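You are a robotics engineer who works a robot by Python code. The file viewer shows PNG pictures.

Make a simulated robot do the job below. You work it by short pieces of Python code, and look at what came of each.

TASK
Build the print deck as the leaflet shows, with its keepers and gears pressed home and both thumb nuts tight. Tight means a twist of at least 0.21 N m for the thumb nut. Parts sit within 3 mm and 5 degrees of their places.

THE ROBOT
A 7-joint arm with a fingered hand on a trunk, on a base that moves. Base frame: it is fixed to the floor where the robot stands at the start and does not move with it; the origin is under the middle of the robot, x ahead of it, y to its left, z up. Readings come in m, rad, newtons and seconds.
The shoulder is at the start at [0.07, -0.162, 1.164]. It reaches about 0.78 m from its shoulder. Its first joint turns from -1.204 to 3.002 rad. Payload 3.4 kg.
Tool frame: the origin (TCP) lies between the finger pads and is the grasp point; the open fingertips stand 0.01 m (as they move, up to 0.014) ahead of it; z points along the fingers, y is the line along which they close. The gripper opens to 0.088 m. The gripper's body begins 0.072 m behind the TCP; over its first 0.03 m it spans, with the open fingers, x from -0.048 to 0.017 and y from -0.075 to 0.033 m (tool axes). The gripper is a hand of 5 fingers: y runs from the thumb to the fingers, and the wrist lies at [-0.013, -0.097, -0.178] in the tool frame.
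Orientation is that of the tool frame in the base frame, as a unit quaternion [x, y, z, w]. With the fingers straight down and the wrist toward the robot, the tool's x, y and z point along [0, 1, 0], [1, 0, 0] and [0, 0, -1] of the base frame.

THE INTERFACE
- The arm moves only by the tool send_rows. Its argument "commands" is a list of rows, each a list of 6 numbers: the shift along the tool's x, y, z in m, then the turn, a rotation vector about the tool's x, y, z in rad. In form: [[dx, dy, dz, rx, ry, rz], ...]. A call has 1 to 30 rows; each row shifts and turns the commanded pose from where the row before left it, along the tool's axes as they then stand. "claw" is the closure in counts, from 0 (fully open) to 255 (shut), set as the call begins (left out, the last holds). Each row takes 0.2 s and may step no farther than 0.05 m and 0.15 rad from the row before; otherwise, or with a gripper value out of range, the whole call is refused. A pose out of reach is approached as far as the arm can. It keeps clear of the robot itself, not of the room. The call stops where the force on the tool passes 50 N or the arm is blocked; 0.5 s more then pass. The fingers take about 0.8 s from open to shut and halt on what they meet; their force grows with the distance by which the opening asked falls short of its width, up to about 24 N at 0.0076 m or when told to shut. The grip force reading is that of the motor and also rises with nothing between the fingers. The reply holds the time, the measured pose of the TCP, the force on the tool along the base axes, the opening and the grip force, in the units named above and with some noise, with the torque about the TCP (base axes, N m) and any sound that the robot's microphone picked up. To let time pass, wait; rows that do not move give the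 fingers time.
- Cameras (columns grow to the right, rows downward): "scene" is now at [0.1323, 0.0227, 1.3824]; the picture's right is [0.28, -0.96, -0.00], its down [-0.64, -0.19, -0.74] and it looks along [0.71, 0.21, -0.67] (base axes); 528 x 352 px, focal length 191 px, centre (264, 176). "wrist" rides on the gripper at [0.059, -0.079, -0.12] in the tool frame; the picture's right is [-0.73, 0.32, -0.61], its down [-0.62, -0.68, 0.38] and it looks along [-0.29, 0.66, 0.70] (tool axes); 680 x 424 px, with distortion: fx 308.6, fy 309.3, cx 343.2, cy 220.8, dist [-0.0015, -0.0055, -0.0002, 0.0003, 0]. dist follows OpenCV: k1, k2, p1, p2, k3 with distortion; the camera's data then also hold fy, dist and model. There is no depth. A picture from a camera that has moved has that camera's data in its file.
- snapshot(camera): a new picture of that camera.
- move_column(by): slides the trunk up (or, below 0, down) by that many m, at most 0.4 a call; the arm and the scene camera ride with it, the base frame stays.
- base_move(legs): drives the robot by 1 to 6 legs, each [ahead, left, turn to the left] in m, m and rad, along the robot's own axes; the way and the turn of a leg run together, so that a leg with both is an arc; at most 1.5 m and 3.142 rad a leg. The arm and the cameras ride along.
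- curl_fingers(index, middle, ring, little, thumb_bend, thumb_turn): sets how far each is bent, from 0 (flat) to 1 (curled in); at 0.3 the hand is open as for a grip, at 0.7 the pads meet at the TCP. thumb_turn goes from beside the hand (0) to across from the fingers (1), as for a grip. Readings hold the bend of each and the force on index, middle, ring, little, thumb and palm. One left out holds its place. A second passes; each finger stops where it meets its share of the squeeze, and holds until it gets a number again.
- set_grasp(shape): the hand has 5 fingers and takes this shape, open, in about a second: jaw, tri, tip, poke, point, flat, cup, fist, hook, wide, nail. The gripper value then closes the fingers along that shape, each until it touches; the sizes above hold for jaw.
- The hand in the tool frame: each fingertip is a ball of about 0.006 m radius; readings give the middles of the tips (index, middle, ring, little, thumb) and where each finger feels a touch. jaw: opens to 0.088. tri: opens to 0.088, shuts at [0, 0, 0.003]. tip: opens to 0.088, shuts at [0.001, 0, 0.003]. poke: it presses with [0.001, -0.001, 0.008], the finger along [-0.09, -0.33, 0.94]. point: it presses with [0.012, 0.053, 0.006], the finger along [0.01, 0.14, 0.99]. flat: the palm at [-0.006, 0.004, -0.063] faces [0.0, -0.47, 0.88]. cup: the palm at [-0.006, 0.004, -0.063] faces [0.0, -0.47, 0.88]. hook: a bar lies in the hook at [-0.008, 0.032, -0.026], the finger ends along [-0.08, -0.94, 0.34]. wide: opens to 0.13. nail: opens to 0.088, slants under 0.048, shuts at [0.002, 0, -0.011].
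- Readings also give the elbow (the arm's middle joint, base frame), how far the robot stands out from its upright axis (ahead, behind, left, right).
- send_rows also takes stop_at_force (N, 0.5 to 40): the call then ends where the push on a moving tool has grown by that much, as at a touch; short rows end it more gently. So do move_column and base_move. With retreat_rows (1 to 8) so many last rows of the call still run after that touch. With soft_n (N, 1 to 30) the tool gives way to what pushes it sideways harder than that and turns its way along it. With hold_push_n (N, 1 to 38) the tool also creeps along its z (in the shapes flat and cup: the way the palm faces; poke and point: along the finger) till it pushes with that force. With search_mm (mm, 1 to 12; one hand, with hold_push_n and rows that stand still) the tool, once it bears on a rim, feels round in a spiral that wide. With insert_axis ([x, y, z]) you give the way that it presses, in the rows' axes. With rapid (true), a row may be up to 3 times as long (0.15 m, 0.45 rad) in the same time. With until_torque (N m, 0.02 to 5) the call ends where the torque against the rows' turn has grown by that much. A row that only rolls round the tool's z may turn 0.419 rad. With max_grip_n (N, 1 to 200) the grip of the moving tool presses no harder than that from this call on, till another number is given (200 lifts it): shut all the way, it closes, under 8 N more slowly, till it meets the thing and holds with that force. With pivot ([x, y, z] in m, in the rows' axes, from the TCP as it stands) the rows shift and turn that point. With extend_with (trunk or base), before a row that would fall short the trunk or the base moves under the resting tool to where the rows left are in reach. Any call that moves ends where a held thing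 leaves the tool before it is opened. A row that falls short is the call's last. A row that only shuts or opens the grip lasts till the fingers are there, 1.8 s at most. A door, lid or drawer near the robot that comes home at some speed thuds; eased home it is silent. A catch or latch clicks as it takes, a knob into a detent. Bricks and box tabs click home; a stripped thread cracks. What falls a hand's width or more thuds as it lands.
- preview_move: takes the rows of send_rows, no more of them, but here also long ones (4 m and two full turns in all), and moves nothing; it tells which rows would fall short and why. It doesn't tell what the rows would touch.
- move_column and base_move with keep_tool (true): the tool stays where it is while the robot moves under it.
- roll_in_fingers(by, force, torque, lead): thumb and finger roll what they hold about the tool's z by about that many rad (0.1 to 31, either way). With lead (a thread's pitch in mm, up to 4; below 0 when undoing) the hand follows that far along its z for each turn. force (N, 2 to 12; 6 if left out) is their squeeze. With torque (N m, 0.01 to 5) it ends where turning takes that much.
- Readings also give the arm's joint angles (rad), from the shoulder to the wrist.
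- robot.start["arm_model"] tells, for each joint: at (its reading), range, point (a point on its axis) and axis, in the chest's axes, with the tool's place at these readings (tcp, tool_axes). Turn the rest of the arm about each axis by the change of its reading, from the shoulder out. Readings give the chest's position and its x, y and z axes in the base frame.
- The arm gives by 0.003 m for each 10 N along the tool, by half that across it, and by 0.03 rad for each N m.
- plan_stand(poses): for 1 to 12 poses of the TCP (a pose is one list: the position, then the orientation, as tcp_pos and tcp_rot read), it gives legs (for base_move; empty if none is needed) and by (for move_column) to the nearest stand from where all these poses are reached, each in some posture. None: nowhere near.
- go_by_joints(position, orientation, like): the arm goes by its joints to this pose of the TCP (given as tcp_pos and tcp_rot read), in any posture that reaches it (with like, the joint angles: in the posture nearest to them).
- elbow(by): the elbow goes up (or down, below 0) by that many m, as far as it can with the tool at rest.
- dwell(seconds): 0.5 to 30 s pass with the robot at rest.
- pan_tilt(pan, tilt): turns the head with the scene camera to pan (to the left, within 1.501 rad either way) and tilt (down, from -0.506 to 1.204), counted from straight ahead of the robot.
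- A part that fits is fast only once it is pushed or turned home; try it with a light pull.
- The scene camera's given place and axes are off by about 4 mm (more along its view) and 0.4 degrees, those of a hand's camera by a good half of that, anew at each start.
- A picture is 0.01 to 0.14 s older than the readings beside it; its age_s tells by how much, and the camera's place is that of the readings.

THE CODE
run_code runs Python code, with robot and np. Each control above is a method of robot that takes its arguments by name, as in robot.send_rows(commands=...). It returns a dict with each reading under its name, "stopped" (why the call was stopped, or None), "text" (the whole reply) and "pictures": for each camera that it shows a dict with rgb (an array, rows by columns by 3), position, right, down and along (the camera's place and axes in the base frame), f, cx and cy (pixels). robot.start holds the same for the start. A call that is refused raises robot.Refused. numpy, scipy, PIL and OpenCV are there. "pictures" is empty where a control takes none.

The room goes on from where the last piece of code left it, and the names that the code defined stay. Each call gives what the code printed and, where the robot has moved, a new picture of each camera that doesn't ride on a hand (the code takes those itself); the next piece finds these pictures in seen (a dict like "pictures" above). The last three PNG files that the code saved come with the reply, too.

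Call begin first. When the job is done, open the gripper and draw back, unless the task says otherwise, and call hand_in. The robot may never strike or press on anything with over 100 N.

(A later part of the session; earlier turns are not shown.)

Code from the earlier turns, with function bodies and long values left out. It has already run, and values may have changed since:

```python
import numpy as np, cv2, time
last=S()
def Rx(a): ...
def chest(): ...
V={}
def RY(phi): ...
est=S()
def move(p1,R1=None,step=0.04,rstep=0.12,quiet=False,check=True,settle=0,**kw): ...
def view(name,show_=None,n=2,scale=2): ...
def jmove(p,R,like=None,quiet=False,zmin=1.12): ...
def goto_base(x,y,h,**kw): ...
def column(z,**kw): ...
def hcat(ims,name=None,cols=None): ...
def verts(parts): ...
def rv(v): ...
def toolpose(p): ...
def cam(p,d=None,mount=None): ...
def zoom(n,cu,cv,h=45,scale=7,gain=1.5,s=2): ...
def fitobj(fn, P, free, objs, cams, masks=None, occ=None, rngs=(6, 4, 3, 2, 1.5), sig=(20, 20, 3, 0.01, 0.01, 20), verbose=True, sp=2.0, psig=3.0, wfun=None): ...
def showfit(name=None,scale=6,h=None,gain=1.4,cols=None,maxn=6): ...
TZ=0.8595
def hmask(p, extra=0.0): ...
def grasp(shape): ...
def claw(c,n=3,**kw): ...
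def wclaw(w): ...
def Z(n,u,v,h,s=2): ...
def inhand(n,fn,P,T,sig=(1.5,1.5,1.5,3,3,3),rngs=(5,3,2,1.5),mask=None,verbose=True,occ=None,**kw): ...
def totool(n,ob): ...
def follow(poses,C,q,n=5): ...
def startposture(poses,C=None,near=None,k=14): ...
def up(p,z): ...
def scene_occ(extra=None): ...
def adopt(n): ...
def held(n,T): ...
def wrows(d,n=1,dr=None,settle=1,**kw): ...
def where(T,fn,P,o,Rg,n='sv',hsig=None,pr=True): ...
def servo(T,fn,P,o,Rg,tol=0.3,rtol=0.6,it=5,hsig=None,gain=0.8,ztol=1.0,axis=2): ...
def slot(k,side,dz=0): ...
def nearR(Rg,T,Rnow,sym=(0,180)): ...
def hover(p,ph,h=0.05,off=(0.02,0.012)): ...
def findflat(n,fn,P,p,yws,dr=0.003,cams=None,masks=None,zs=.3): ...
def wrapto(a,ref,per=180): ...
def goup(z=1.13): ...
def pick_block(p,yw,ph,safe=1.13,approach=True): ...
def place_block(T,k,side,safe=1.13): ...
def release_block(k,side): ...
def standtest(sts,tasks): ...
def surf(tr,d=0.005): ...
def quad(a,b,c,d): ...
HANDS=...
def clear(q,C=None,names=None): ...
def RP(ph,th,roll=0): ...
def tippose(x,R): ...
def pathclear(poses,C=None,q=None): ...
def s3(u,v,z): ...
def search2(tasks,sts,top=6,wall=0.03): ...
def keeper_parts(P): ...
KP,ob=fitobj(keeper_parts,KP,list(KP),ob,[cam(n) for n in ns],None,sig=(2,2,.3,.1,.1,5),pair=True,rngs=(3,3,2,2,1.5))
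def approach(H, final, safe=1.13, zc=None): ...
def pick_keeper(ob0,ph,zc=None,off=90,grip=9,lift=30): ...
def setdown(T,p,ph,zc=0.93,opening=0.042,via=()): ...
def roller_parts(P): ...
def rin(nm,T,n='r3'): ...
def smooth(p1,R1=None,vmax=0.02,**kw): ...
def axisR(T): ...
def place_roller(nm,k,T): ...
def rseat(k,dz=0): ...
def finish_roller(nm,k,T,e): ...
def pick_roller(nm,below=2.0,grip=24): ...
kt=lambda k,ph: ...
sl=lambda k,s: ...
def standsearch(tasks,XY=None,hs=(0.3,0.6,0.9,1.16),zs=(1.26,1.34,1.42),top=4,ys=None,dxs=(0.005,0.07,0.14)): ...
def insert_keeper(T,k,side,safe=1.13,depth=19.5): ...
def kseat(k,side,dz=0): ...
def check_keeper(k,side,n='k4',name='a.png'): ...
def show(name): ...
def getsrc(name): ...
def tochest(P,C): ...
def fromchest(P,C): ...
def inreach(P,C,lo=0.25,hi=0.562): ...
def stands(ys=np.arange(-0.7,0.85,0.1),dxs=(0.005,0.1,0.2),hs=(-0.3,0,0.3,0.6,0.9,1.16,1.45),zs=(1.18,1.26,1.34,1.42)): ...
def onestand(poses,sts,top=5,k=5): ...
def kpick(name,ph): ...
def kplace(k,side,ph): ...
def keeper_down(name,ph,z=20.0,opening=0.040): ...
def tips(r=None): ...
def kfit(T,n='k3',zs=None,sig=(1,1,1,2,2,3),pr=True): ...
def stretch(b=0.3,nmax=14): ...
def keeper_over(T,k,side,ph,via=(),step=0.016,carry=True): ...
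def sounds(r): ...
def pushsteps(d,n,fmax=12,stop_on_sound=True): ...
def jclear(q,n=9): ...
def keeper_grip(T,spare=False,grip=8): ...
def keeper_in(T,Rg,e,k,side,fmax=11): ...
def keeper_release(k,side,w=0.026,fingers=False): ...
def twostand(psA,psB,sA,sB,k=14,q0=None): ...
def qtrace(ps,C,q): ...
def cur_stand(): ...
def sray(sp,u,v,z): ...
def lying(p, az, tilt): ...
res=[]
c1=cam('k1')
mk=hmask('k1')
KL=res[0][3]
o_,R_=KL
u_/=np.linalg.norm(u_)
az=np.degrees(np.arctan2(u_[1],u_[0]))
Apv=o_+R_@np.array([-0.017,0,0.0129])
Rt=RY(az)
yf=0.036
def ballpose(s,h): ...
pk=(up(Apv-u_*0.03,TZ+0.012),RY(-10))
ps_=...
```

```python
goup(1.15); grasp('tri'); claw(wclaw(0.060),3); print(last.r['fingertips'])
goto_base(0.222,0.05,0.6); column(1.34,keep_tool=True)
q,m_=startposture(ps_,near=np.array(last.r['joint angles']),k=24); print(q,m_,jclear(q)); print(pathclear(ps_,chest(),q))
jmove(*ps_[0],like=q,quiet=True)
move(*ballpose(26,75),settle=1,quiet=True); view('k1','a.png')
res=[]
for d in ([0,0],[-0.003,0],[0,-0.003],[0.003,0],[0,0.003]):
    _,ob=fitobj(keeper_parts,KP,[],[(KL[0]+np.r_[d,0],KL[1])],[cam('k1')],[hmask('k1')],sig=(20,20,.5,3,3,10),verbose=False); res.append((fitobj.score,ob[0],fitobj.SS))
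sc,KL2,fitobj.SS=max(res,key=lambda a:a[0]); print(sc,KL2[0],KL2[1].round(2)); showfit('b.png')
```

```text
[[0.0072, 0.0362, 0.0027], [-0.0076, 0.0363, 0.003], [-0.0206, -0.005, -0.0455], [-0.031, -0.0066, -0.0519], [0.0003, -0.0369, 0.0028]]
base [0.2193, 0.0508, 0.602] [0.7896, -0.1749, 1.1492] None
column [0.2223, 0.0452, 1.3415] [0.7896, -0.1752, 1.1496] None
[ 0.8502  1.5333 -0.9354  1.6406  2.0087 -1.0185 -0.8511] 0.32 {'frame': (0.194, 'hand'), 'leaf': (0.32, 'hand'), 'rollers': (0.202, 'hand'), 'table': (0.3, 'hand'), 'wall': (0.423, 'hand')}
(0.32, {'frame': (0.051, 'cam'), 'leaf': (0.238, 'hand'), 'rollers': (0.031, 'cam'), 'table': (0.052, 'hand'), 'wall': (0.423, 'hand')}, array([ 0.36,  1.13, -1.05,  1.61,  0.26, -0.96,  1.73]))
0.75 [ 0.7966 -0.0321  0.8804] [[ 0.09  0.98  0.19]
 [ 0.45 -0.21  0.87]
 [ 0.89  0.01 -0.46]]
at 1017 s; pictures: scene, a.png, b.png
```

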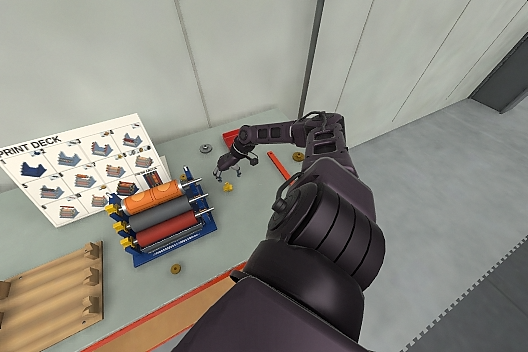

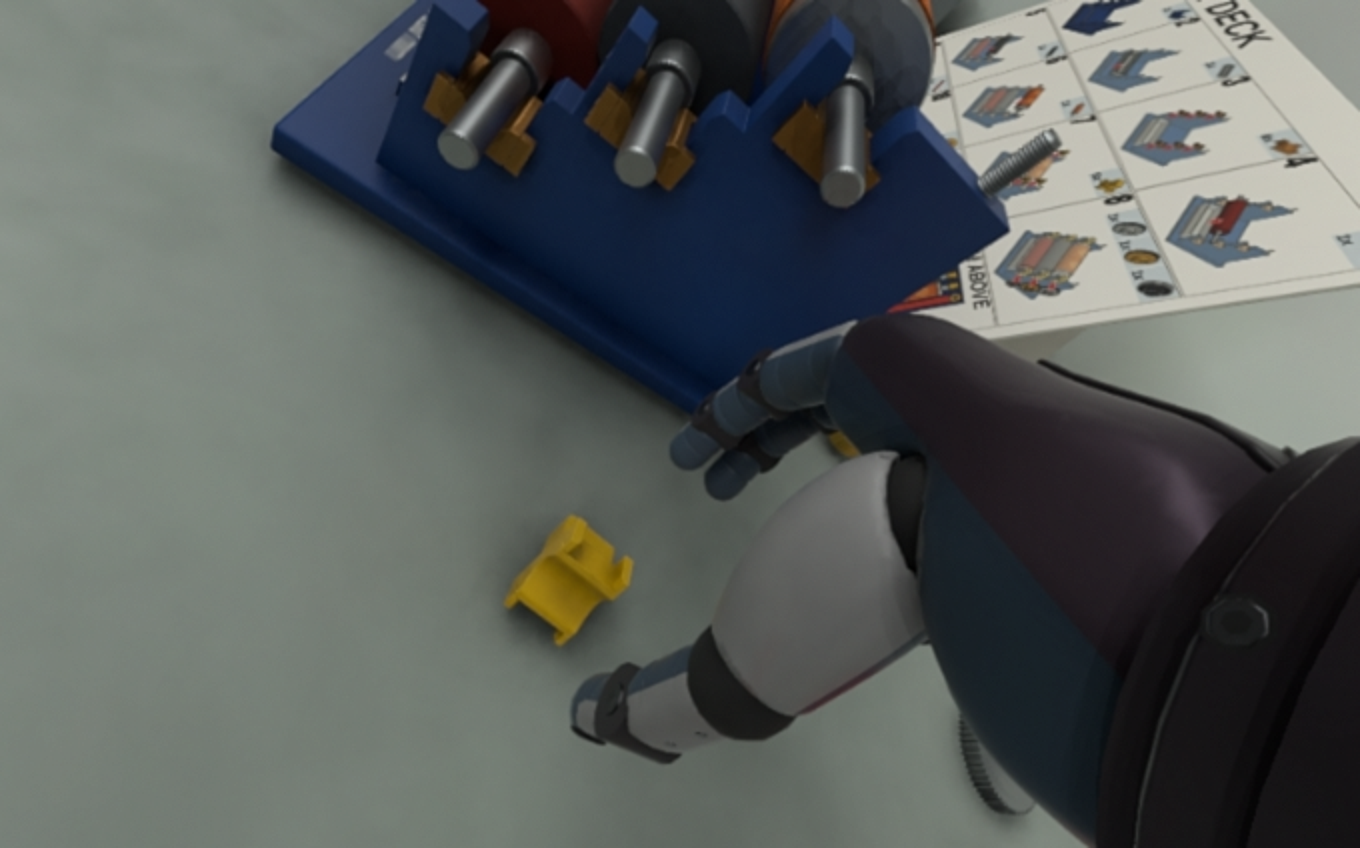

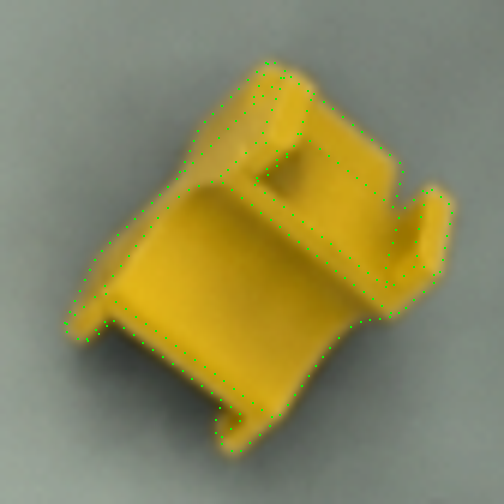

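```python
o_,R_=KL2; u_=R_[:,2].copy(); u_[2]=0; u_/=np.linalg.norm(u_); az=np.degrees(np.arctan2(u_[1],u_[0])); Apv=o_+R_@np.array([-0.017,0,0.0129]); Rt=RY(az)
move(*ballpose(27,45),step=0.015,quiet=True); move(*ballpose(27,26),step=0.006,settle=1,quiet=True,stop_at_force=2.5)
view('k2'); Tt=inhand('k2',keeper_parts,KP,totool('k2',KL2),sig=(2,2,1,.5,.5,1),mask=hmask('k2',fingers=False)); print(fitobj.score)
# where the keeper really is, seen from the tool
P_,Rn=est.p,est.R; o2=P_+Rn@Tt[0]; print((o2-o_)*1000)
if fitobj.score>0.6: Apv=Apv+(o2-o_)*[1,1,0]
ims=[zoom('k2',650,560,90,3)]
for s,h in [(20,25),(13.5,28.5),(6,31),(-2.3,34.5)]:
    r=move(*ballpose(s,h),step=0.004,settle=1,quiet=True,stop_at_force=3); view('k2'); ims.append(zoom('k2',650,560,90,3)); print(s,r['contact_force'],r['finger forces'])
    if r['stopped']: break
hcat(ims,'a.png',3)
```

```text
fit score 0.69 [(269, 0.32)] {}
 inhand [-0.67  6.24  7.34] d [-1.02  0.85 -0.22  0.24  0.18  0.08] sd [0.23 0.35 0.52 0.39 0.31 0.35]
0.6914498141263941
[1.0263 0.7208 0.3835]
20 [-0.7, -0.1, -1.1] [0.1, 0.0, 0.0, 0.0, 0.1, 0.1]
13.5 [-0.4, 0.4, -0.4] [0.0, 0.1, 0.0, 0.1, 0.0, 0.0]
6 [-0.5, 0.1, 0.4] [0.1, 0.3, 0.0, 0.0, 0.1, 0.0]
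-2.3 [0.4, -0.4, -0.6] [0.1, 0.0, 0.1, 0.0, 0.0, 0.0]
at 1023 s; pictures: scene, a.png
```

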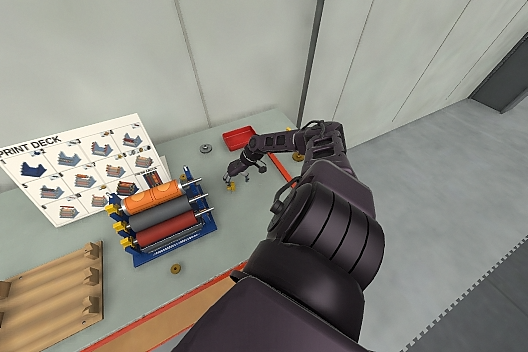

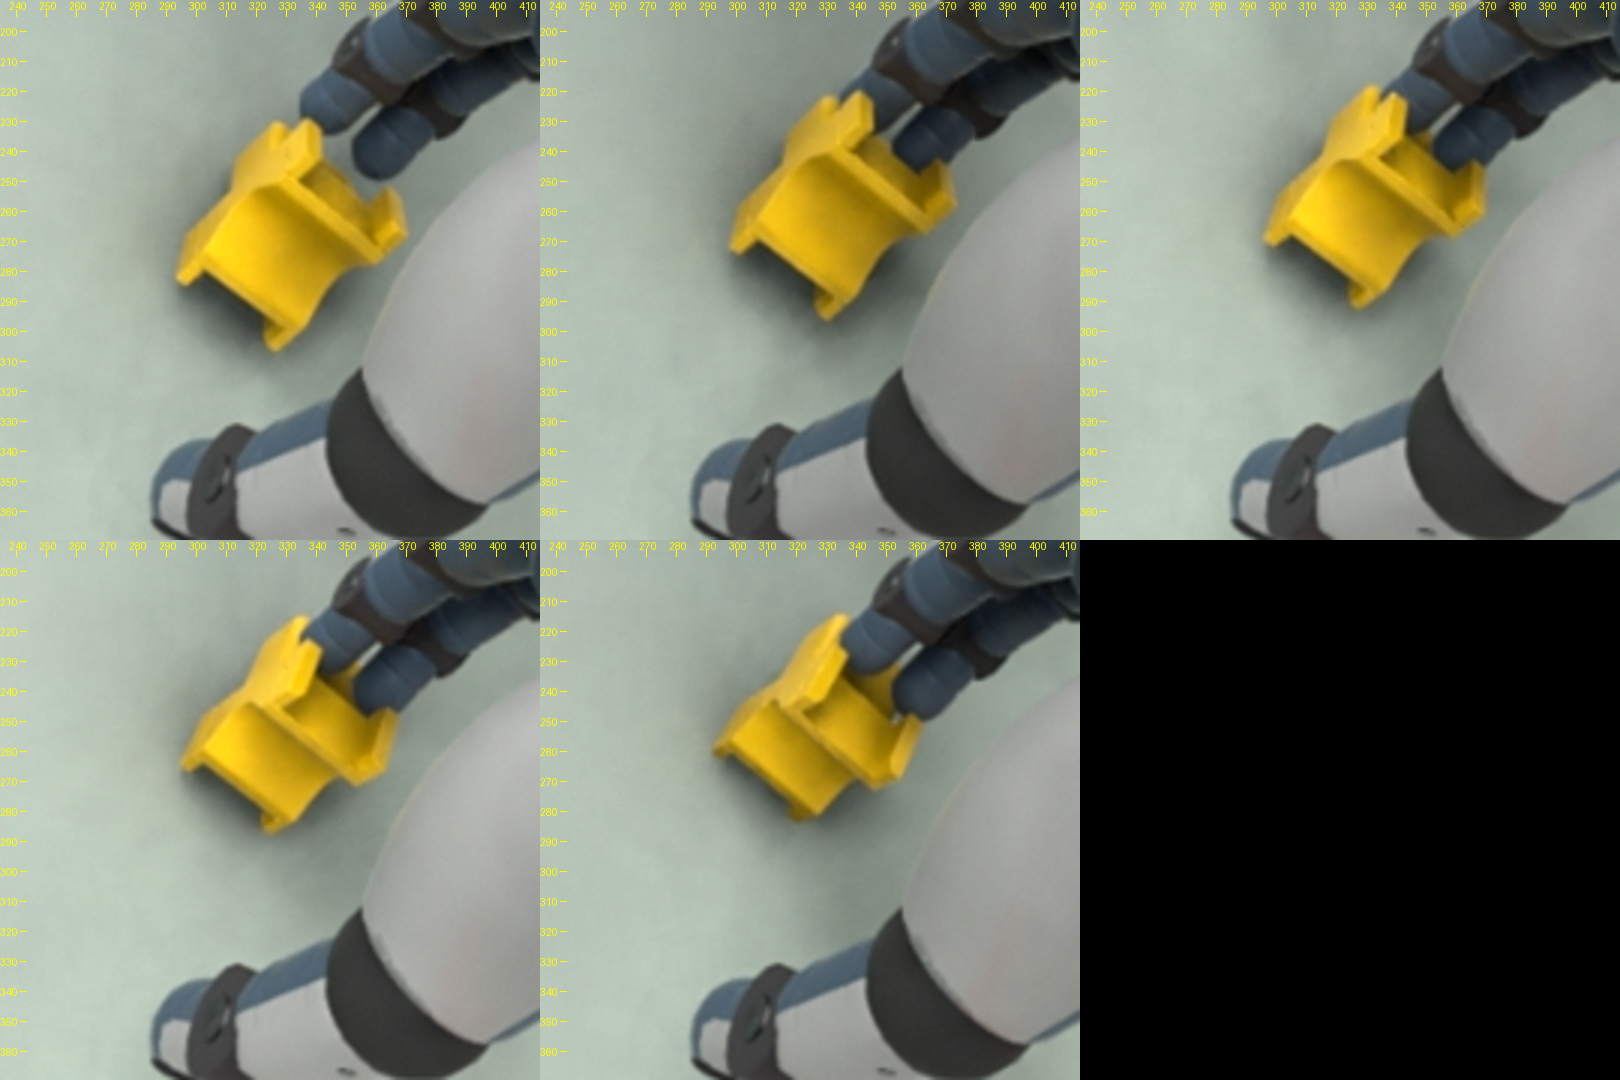

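```python
ims=[]
for s,h in [(-11.4,36),(-20.5,36),(-28,35)]:
    r=move(*ballpose(s,h),step=0.004,settle=1,quiet=True,stop_at_force=3); view('k2'); ims.append(zoom('k2',650,560,90,3)); print(s,r['contact_force'],r['finger forces'],sounds(r))
    if r['stopped']: break
hcat(ims,'a.png',3)
```

```text
-11.4 [0.2, -0.1, -0.4] [0.0, 0.0, 0.0, 0.0, 0.0, 0.0] []
-20.5 [0.4, -0.2, 0.0] [0.2, 0.0, 0.0, 0.0, 0.0, 0.0] []
-28 [0.5, -0.3, -1.0] [0.0, 0.0, 0.1, 0.0, 0.1, 0.0] []
at 1026 s; pictures: scene, a.png
```

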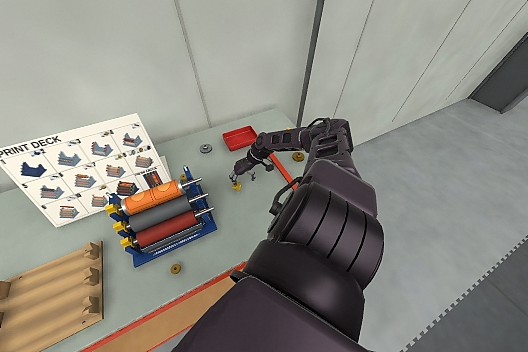

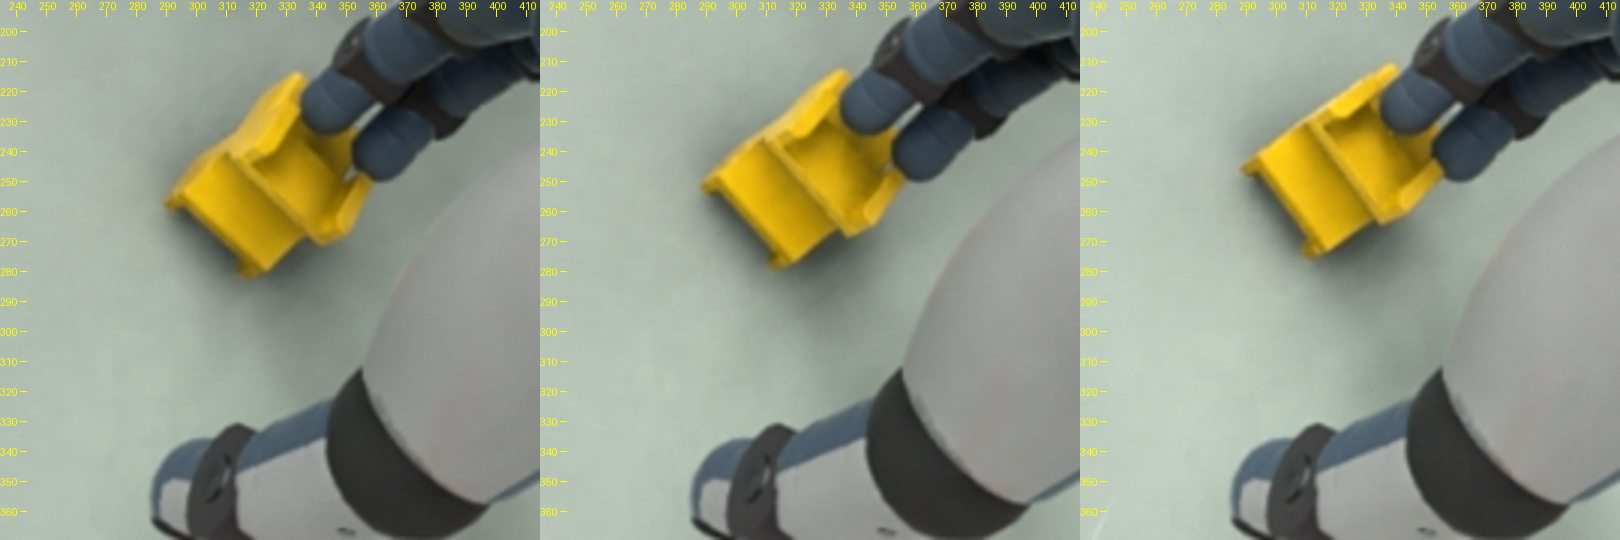

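```python
ims=[]
for s,h in [(-36,33),(-47,32),(-47,55)]:
    r=move(*ballpose(s,h),step=0.003 if h<50 else 0.008,settle=1,quiet=True,stop_at_force=3); view('k2'); ims.append(zoom('k2',650,560,90,3)); print(s,r['contact_force'],r['finger forces'],sounds(r))
    if r['stopped']: break
hcat(ims,'a.png',3)
ob,sc=findflat('k2',keeper_parts,KP,Apv-u_*0.030,[az,az+8,az-8]); showfit('b.png')
```

```text
-36 [0.8, 0.3, 1.9] [2.0, 0.1, 0.0, 0.1, 0.1, 0.1] []
-47 [0.0, 0.5, 2.1] [2.2, 0.0, 0.1, 0.0, 0.1, 0.0] []
-47 [0.4, -0.2, 0.7] [0.1, 0.0, 0.1, 0.0, 0.0, 0.0] []
 found [ 0.7931 -0.0614  0.8596] yaw 56.73 score 0.44
at 1030 s; pictures: scene, a.png, b.png
```

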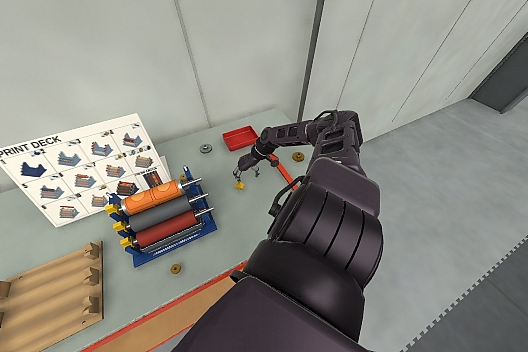

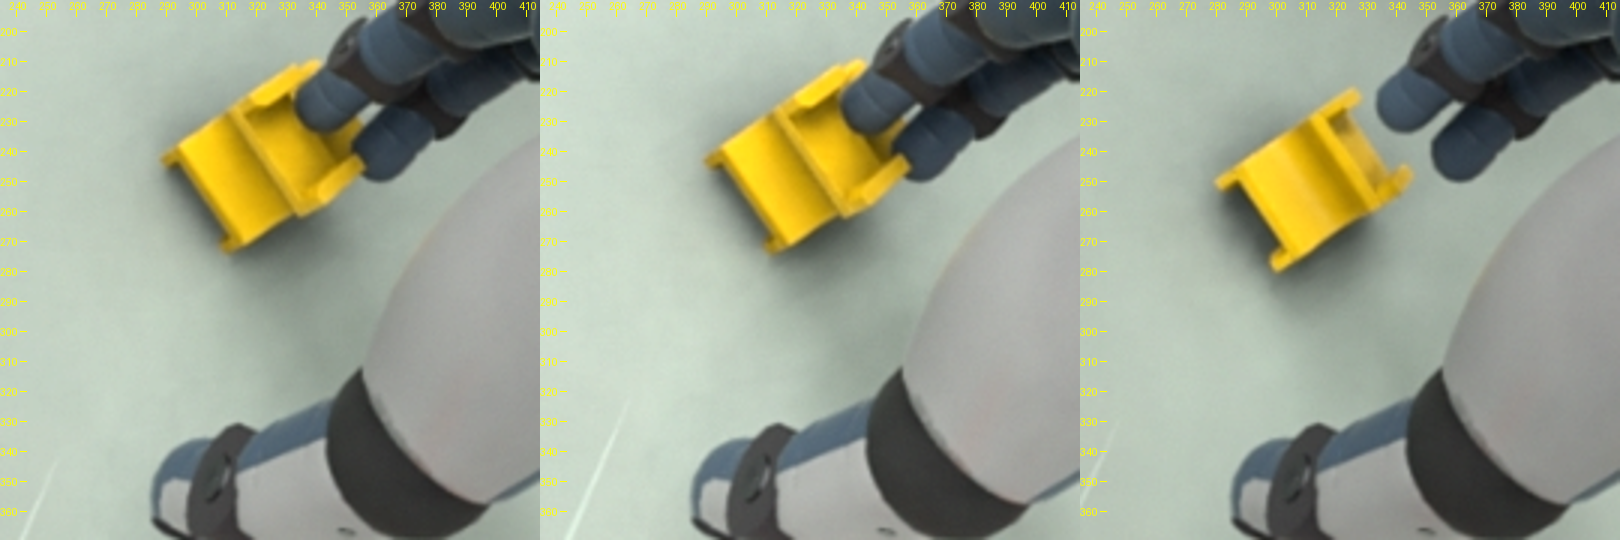

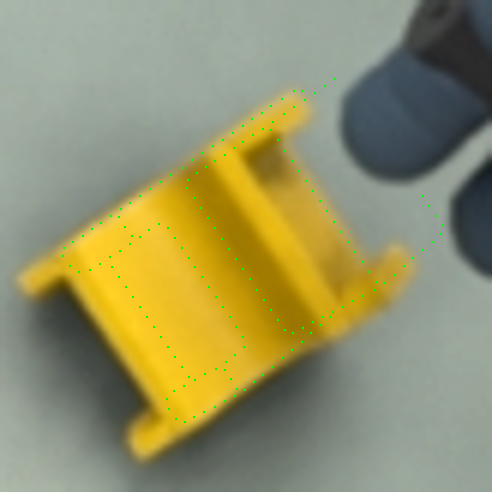

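```python
code='''
def fitlying(n,p,azs,dr=0.004):
    res=[]; c1=cam(n); mk=hmask(n,fingers=False)
    for a in azs:
        for d in ([0,0],[-dr,0],[0,-dr],[dr,0],[0,dr]):
            try: _,ob=fitobj(keeper_parts,KP,[],[lying([p[0]+d[0],p[1]+d[1]],a,28)],[c1],[mk],sig=(20,20,.5,2,2,20),verbose=False)
            except Exception as ex_: continue
            res.append((fitobj.score,ob[0],fitobj.SS))
    sc,ob,fitobj.SS=max(res,key=lambda a:a[0]); a=np.degrees(np.arctan2(ob[1][1,2],ob[1][0,2]))
    print(' lying',ob[0],'az',round(a,1),'dip',round(-np.degrees(np.arcsin(ob[1][2,2])),1),'score',round(sc,2)); return ob,a,sc
'''
exec(code,globals())
move(*ballpose(-20,80),step=0.02,settle=1,quiet=True); view('k1','a.png')
KL,az,sc=fitlying('k1',(0.792,-0.062),[50,62,74],dr=0.006); showfit('b.png'); print(HANDS)
```

```text
lying [ 0.7815 -0.0774  0.8806] az 55.5 dip 27.6 score 0.85
[((0.059, -0.079, -0.12), 0.024), ((0.045, -0.09, -0.145), 0.02), ((-0.013, -0.064, -0.134), 0.045), ((-0.013, -0.03, -0.095), 0.036), ((-0.002, 0.008, -0.072), 0.02), ((-0.03, 0.008, -0.072), 0.02), ((0.0, -0.035, -0.06), 0.02)]
at 1031 s; pictures: scene, a.png, b.png
```

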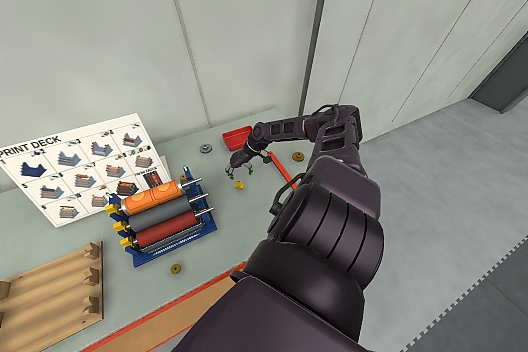

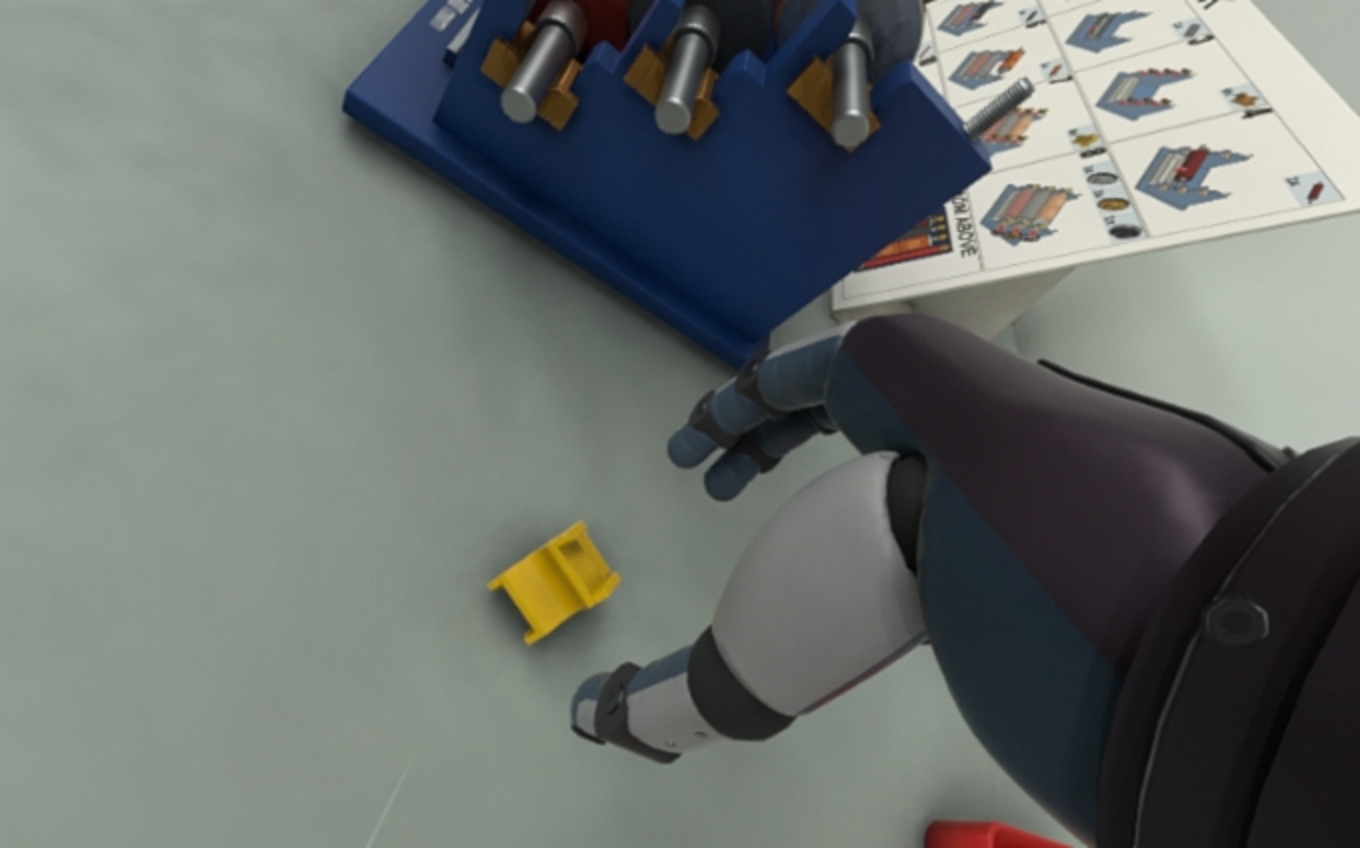

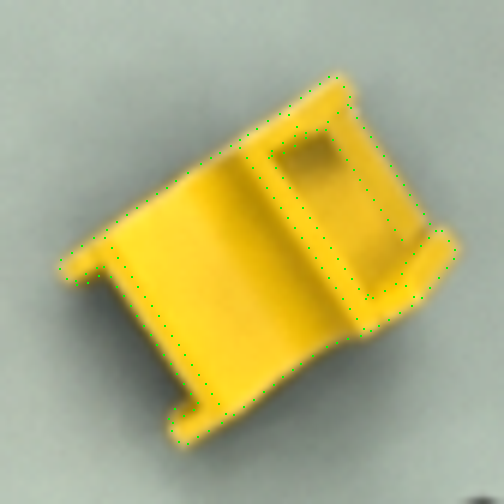

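```python
o_,R_=KL; u_=np.array([np.cos(np.radians(az)),np.sin(np.radians(az)),0]); Apv=o_+R_@np.array([-0.017,0,0.0129]); Rt=RY(az)
ps_=[(est.p,est.R),ballpose(40,60),ballpose(40,12.5),ballpose(-80,12.5),ballpose(-75,80)]; print(pathclear(ps_))
move(*ps_[1],step=0.025,quiet=True); move(*ps_[2],step=0.008,quiet=True,stop_at_force=3)
ims=[]
for s in (20,-25,-78):
    r=move(*ballpose(s,12.5),step=0.005,settle=1,quiet=True,stop_at_force=3); view('k2'); ims.append(zoom('k2',650,560,90,3))
    if r['stopped']: break
move(*ballpose(-72,13),quiet=True); move(*ballpose(-100,70),step=0.02,settle=1,quiet=True) if False else move(*ballpose(-72,70),step=0.02,settle=1,quiet=True)
view('k1'); hcat(ims,'a.png',3)
KL,az,sc=fitlying('k1',(o_+R_@np.array([0,0,0.013])-u_*0.110)[:2],[az,az+10,az-10],dr=0.005); showfit('b.png')
```

```text
(0.03, {'frame': (0.135, 'hand'), 'leaf': (0.278, 'hand'), 'rollers': (0.108, 'hand'), 'table': (0.056, 'hand'), 'wall': (0.433, 'hand')}, array([-1.12,  1.23,  0.51,  1.66,  1.98, -0.46, -0.98]))
 lying [ 0.7189 -0.161   0.8806] az 49.9 dip 29.6 score 0.43
at 1043 s; pictures: scene, a.png, b.png
```

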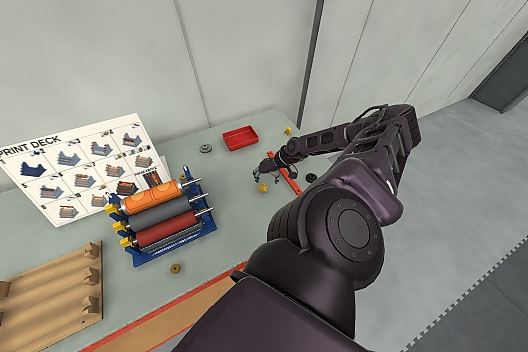

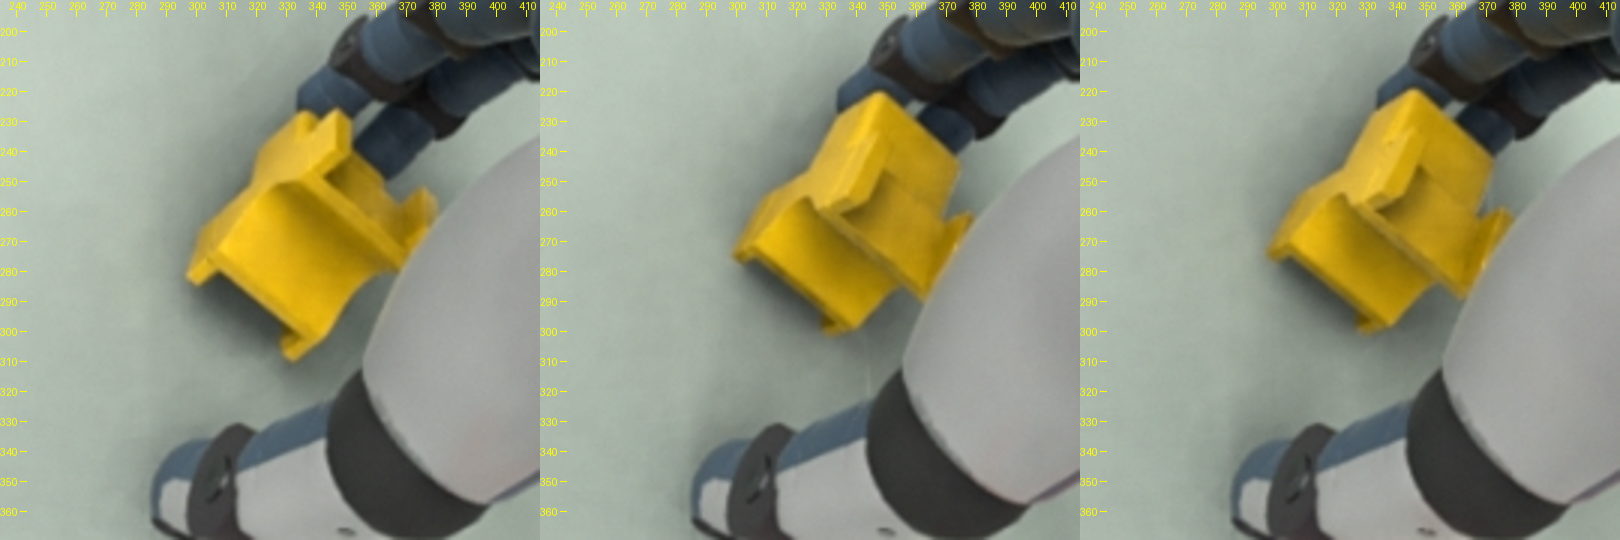

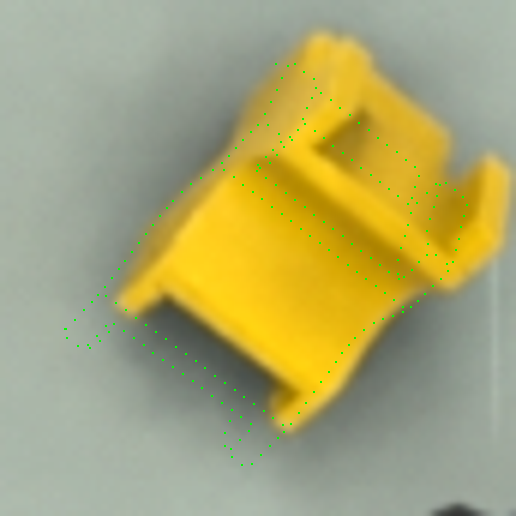

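```python
KL,az,sc=fitlying('k1',(o_+R_@np.array([0,0,0.013])-u_*0.104)[:2],[55,60],dr=0.003); showfit('b.png')
o_,R_=KL; u_=np.array([np.cos(np.radians(az)),np.sin(np.radians(az)),0]); Apv=o_+R_@np.array([-0.017,0,0.0129])
for sg in (1,-1):
    Rt=RY(az)@Rx(30*sg)
    if Rt[:,2]@u_<0: break
print(Rt.round(2))
ps_=[(est.p,est.R),ballpose(42,60),ballpose(42,7),ballpose(15,7),ballpose(-20,28),ballpose(-20,70)]; print(pathclear(ps_)); print(last.r['joint angles'])
```

```text
lying [ 0.725  -0.1584  0.8806] az 53.4 dip 28.0 score 0.72
[[-0.8   0.52 -0.3 ]
 [ 0.6   0.7  -0.4 ]
 [ 0.   -0.5  -0.87]]
(-1.0, {'frame': (0.181, 'hand'), 'leaf': (0.344, 'hand'), 'rollers': (0.156, 'hand'), 'table': (0.085, 'hand'), 'wall': (0.439, 'hand')}, array([-0.67,  1.87, -0.41,  1.73,  1.87, -0.35, -0.34]))
[-1.182, 1.306, 0.461, 1.644, 2.164, -0.354, -1.112]
at 1043 s; pictures: b.png
```

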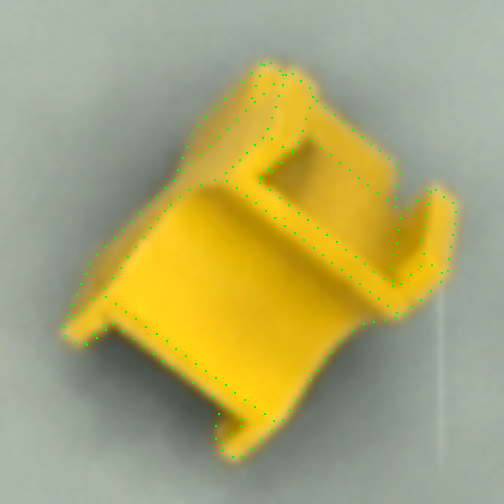

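```python
pk=(up(Apv-u_*0.05,TZ+0.012),RY(az-90))
ps_=[(up(ballpose(42,60)[0],1.13),Rt),ballpose(42,7),ballpose(-20,28),ballpose(-20,80),(up(pk[0],0.95),pk[1]),pk]
print(startposture(ps_,k=20))
for r_ in onestand(ps_,stands(ys=np.arange(-0.4,0.3,0.05),dxs=(0.003,0.08),hs=(0,0.3,0.6,0.9),zs=(1.26,1.34,1.42)),top=6): print('   ',r_)
```

```text
(array([ 0.1048,  1.9509, -0.497 ,  1.8475,  1.8953, -1.003 , -0.2545]), 0.3)
    (0.52, (0.221, 0.1, 0.6, 1.42), [0.16, 1.82, -0.78, 1.71, 1.84, -0.84, -0.42])
    (0.39, (0.22, 0.15, 0.6, 1.42), [0.24, 1.86, -0.94, 1.59, 2.0, -0.81, -0.66])
    (0.35, (0.22, 0.15, 0.6, 1.34), [0.08, 2.11, -0.83, 1.64, -0.82, 0.82, 2.32])
    (0.35, (0.147, -0.0, 0.9, 1.42), [0.41, 1.83, -1.07, 1.53, 1.96, -0.84, -0.41])
    (0.31, (0.222, 0.05, 0.6, 1.42), [1.03, 1.65, -1.38, 1.79, 1.56, -1.1, -0.19])
    (0.22, (0.224, -0.0, 0.6, 1.42), [1.01, 1.55, -1.31, 1.85, 1.48, -1.16, -0.02])
at 1043 s; pictures: none, as the robot has not moved
```

```python
goup(1.13); column(1.42); goto_base(0.221,0.1,0.6)
q,m_=startposture(ps_,near=np.array(last.r['joint angles']),k=24); print(q,m_,jclear(q))
jmove(*ps_[0],like=q,quiet=True)
move(*ballpose(44,40),settle=1,quiet=True); view('k1'); KL2,az2,sc=fitlying('k1',(o_+R_@np.array([0,0,0.013]))[:2],[az],dr=0.003)
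if sc>0.65: Apv=KL2[0]+KL2[1]@np.array([-0.017,0,0.0129])
r=move(*ballpose(42,4),step=0.004,quiet=True,stop_at_force=2); hb=(r['tcp_pos']+Rt@np.array([0,yf,0.003]))[2]-TZ; print('touch',hb,r['stopped'])
h0=hb*1000+1.2
ims=[]
for s,h in [(42,h0),(15,h0),(9,h0+7.5),(1,h0+13.7),(-9,h0+18.5)]:
    r=move(*ballpose(s,h),step=0.003,settle=1,quiet=True,stop_at_force=3); view('k2'); ims.append(zoom('k2',650,560,90,3)); print(s,h,r['contact_force'],r['finger forces'],sounds(r))
    if r['stopped']: break
hcat(ims,'a.png',3)
```

```text
column [0.2228, 0.0463, 1.4201] [0.721, -0.1631, 1.2133] None
base [0.2237, 0.0978, 0.602] [0.724, -0.115, 1.2131] None
[ 0.1928  1.8262 -0.7941  1.7372  1.8141 -0.8443 -0.3863] 0.5 {'frame': (0.175, 'hand'), 'leaf': (0.328, 'hand'), 'rollers': (0.184, 'hand'), 'table': (0.305, 'hand'), 'wall': (0.464, 'hand')}
 lying [ 0.7238 -0.1597  0.8806] az 54.0 dip 28.8 score 0.65
 t=1056.2 p=[0.7357, -0.146, 0.8868] F=[-0.1, 0.4, 0.7] T=[-0.01, 0.01, 0.0] w=0.0592 ff=[0.6, 0.0, 0.0, 0.0, 0.0, 0.0] stop=stopped in row 9: the force on the tool changed by as much as was asked; the commanded pose now lies on the row's line, as far along as the tool got
   > touch: [[0.0038, 0.0388, 0.0088], -, -, -, -]
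   > stopped in row 9: the force on the tool changed by as much as was asked; the commanded pose now lies on the row's line, as far along as the tool got
   err mm [ 1.2 -0.1  2.7] deg [ 0.02 -0.18 -0.07] q [0.175, 1.122, -0.838, 1.066, 1.51, -0.716, -0.609]
touch 0.0067019237886466465 stopped in row 9: the force on the tool changed by as much as was asked; the commanded pose now lies on the row's line, as far along as the tool got
42 7.901923788646647 [-0.1, 0.2, 0.6] [0.0, 0.1, 0.1, 0.0, 0.0, 0.1] []
15 7.901923788646647 [-0.2, -0.3, -0.7] [0.1, 0.0, 0.0, 0.0, 0.0, 0.0] []
9 15.401923788646647 [-0.3, -0.7, 0.5] [0.0, 0.0, 0.0, 0.1, 0.0, 0.0] []
1 21.601923788646644 [-0.1, 0.4, 0.0] [0.0, 0.0, 0.0, 0.0, 0.0, 0.0] []
-9 26.40192378864665 [-0.4, -0.3, -0.2] [0.0, 0.1, 0.1, 0.0, 0.1, 0.1] []
at 1063 s; pictures: scene, a.png
```

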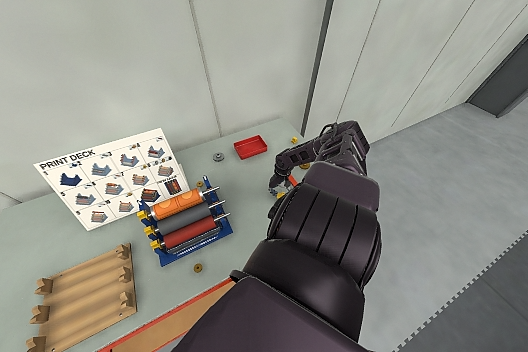

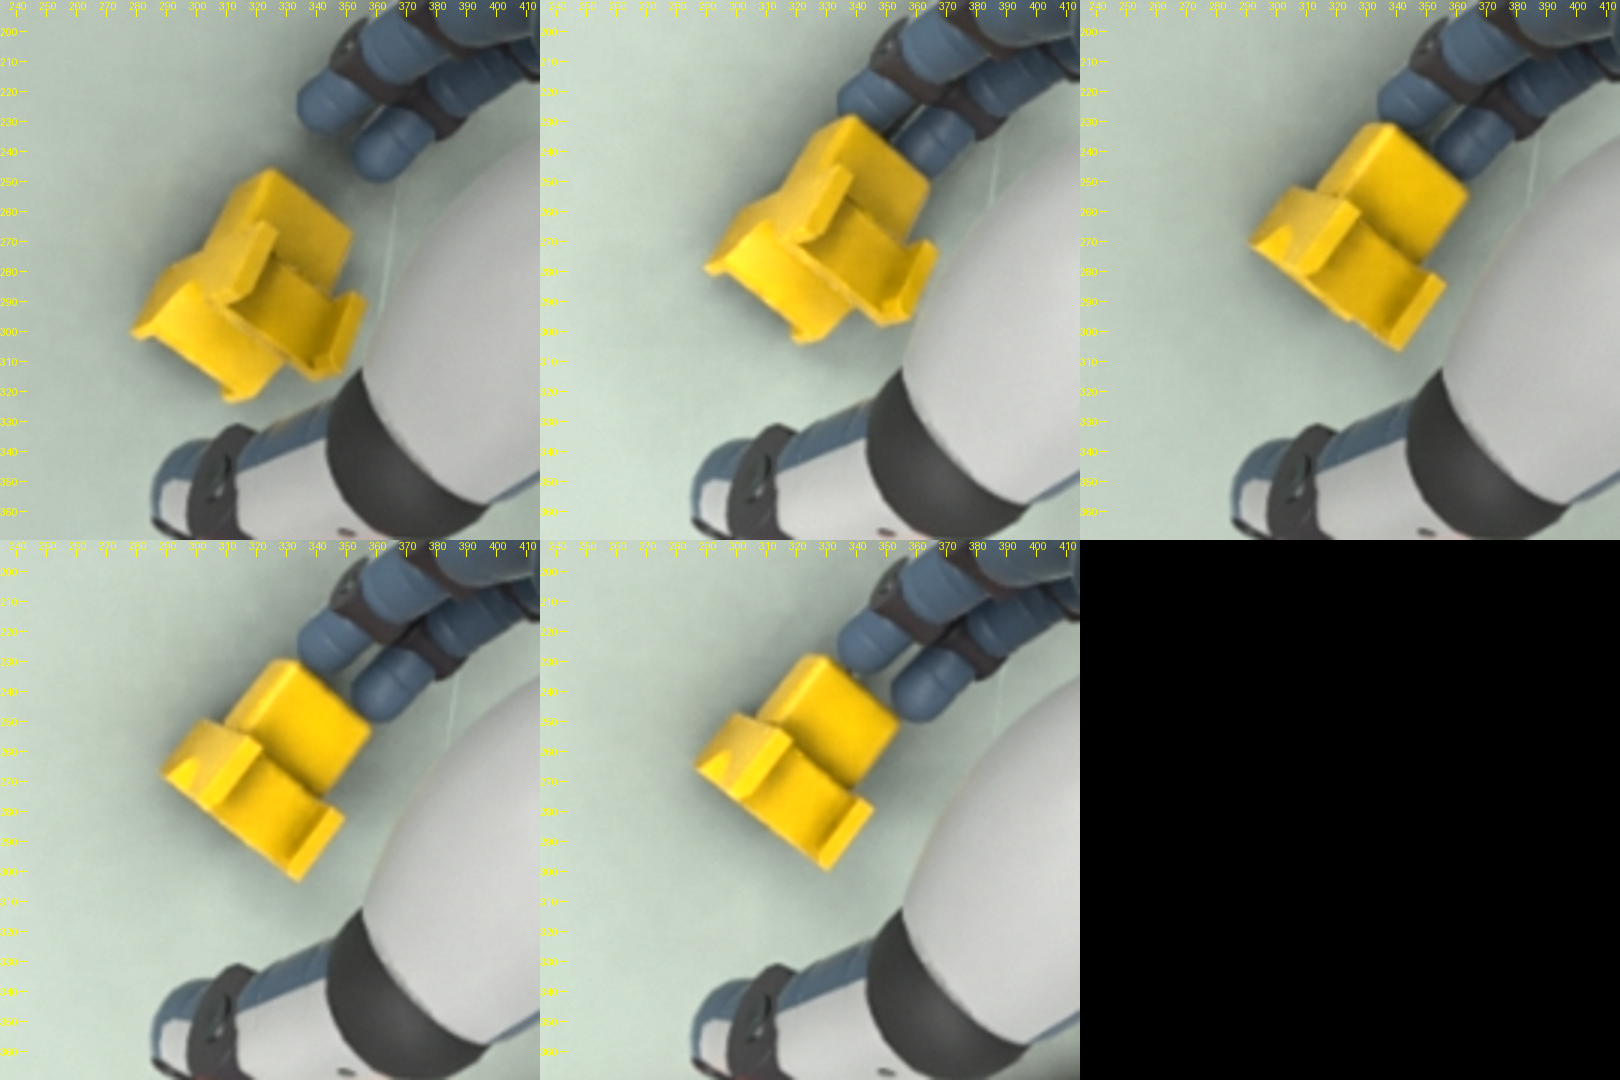

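```python
def fittilt(n,p,az,tilts=(28,14,0,-14,-28,-45),dr=0.005):
    res=[]; c1=cam(n); mk=hmask(n,fingers=False); u=np.array([np.cos(np.radians(az)),np.sin(np.radians(az))])
    for t in tilts:
        for d in (-dr,0,dr):
            try: _,ob=fitobj(keeper_parts,KP,[],[lying(np.array(p[:2])+u*d,az,t)],[c1],[mk],sig=(20,20,1,8,8,10),verbose=False)
            except Exception as ex_: continue
            res.append((fitobj.score,ob[0],fitobj.SS))
    sc,ob,fitobj.SS=max(res,key=lambda a:a[0]); a=np.degrees(np.arctan2(ob[1][1,2],ob[1][0,2]))
    P,R=toolpose(V[n]); b=[(ob[1].T@(P+R@np.array(t)-ob[0])*1000).round(1).tolist() for t in V[n]['tips'][:2]]
    print(' pose',ob[0],'az',round(a,1),'dip',round(-np.degrees(np.arcsin(ob[1][2,2])),1),'score',round(sc,2),'balls in keeper axes',b); return ob,a,sc
bw=est.p+est.R@np.array([0,yf,0.003])
ob,a_,sc=fittilt('k2',bw-u_*0.022,az); showfit('b.png')
```

```text
pose [ 0.6986 -0.1917  0.8766] az 51.7 dip 1.7 score 0.83 balls in keeper axes [[10.9, -6.5, 36.5], [10.8, 8.1, 36.8]]
at 1063 s; pictures: b.png
```

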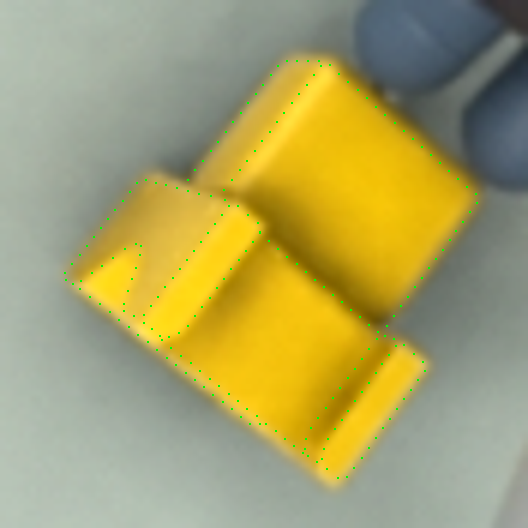

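```python
az=a_; u_=np.array([np.cos(np.radians(az)),np.sin(np.radians(az)),0]); Apv=ob[0]+ob[1]@np.array([-0.017,0.0005,0]); Rt=RY(az)@Rx(30*sg)   # Apv is now the far bottom edge
move(*ballpose(43,26),step=0.004,quiet=True)
r=move(*ballpose(43,4),step=0.003,quiet=True,stop_at_force=2); h0=((r['tcp_pos']+Rt@np.array([0,yf,0.003]))[2]-TZ)*1000+0.4
ims=[]
for s,h in [(43,h0),(33,h0),(31,h0+3.8),(28,h0+7.5),(21,h0+13.7),(13,h0+18.5)]:
    r=move(*ballpose(s,h),step=0.002,settle=1,quiet=True,stop_at_force=3); view('k2'); ims.append(zoom('k2',650,560,90,3)); print(s,h,r['contact_force'],r['finger forces'],sounds(r))
    if r['stopped']: break
hcat(ims,'a.png',3)
```

```text
t=1065.3 p=[0.7079, -0.1819, 0.9002] F=[-0.2, -0.4, 0.2] T=[0.0, -0.02, 0.01] w=0.0595 ff=[0.1, 0.9, 0.0, 0.1, 0.1, 0.0] stop=stopped in row 4: the force on the tool changed by as much as was asked; the commanded pose now lies on the row's line, as far along as the tool got
   > touch: [-, [-0.0072, 0.0357, 0.01], -, -, -]
   > stopped in row 4: the force on the tool changed by as much as was asked; the commanded pose now lies on the row's line, as far along as the tool got
   err mm [ 0.8  0.2 16.1] deg [ 0.29 -0.15  0.21] q [-0.007, 1.253, -0.803, 1.192, 1.623, -0.609, -0.611]
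43 20.501923788646614 [-0.2, -0.3, 0.5] [0.0, 0.5, 0.2, 0.0, 0.0, 0.0] []
 t=1067.8 p=[0.7022, -0.1875, 0.9029] F=[0.7, 0.0, 0.1] T=[0.02, 0.0, -0.01] w=0.0595 ff=[0.0, 0.0, 0.1, 0.1, 0.0, 0.0] stop=stopped in row 6: the force on the tool changed by as much as was asked; the commanded pose now lies on the row's line, as far along as the tool got
   > stopped in row 6: the force on the tool changed by as much as was asked; the commanded pose now lies on the row's line, as far along as the tool got
   err mm [1.3 2.4 2.3] deg [-0.07  0.   -0.17] q [-0.037, 1.271, -0.803, 1.213, 1.632, -0.588, -0.597]
33 20.501923788646614 [0.7, 0.0, 0.1] [0.0, 0.0, 0.1, 0.1, 0.0, 0.0] []
at 1068 s; pictures: scene, a.png
```

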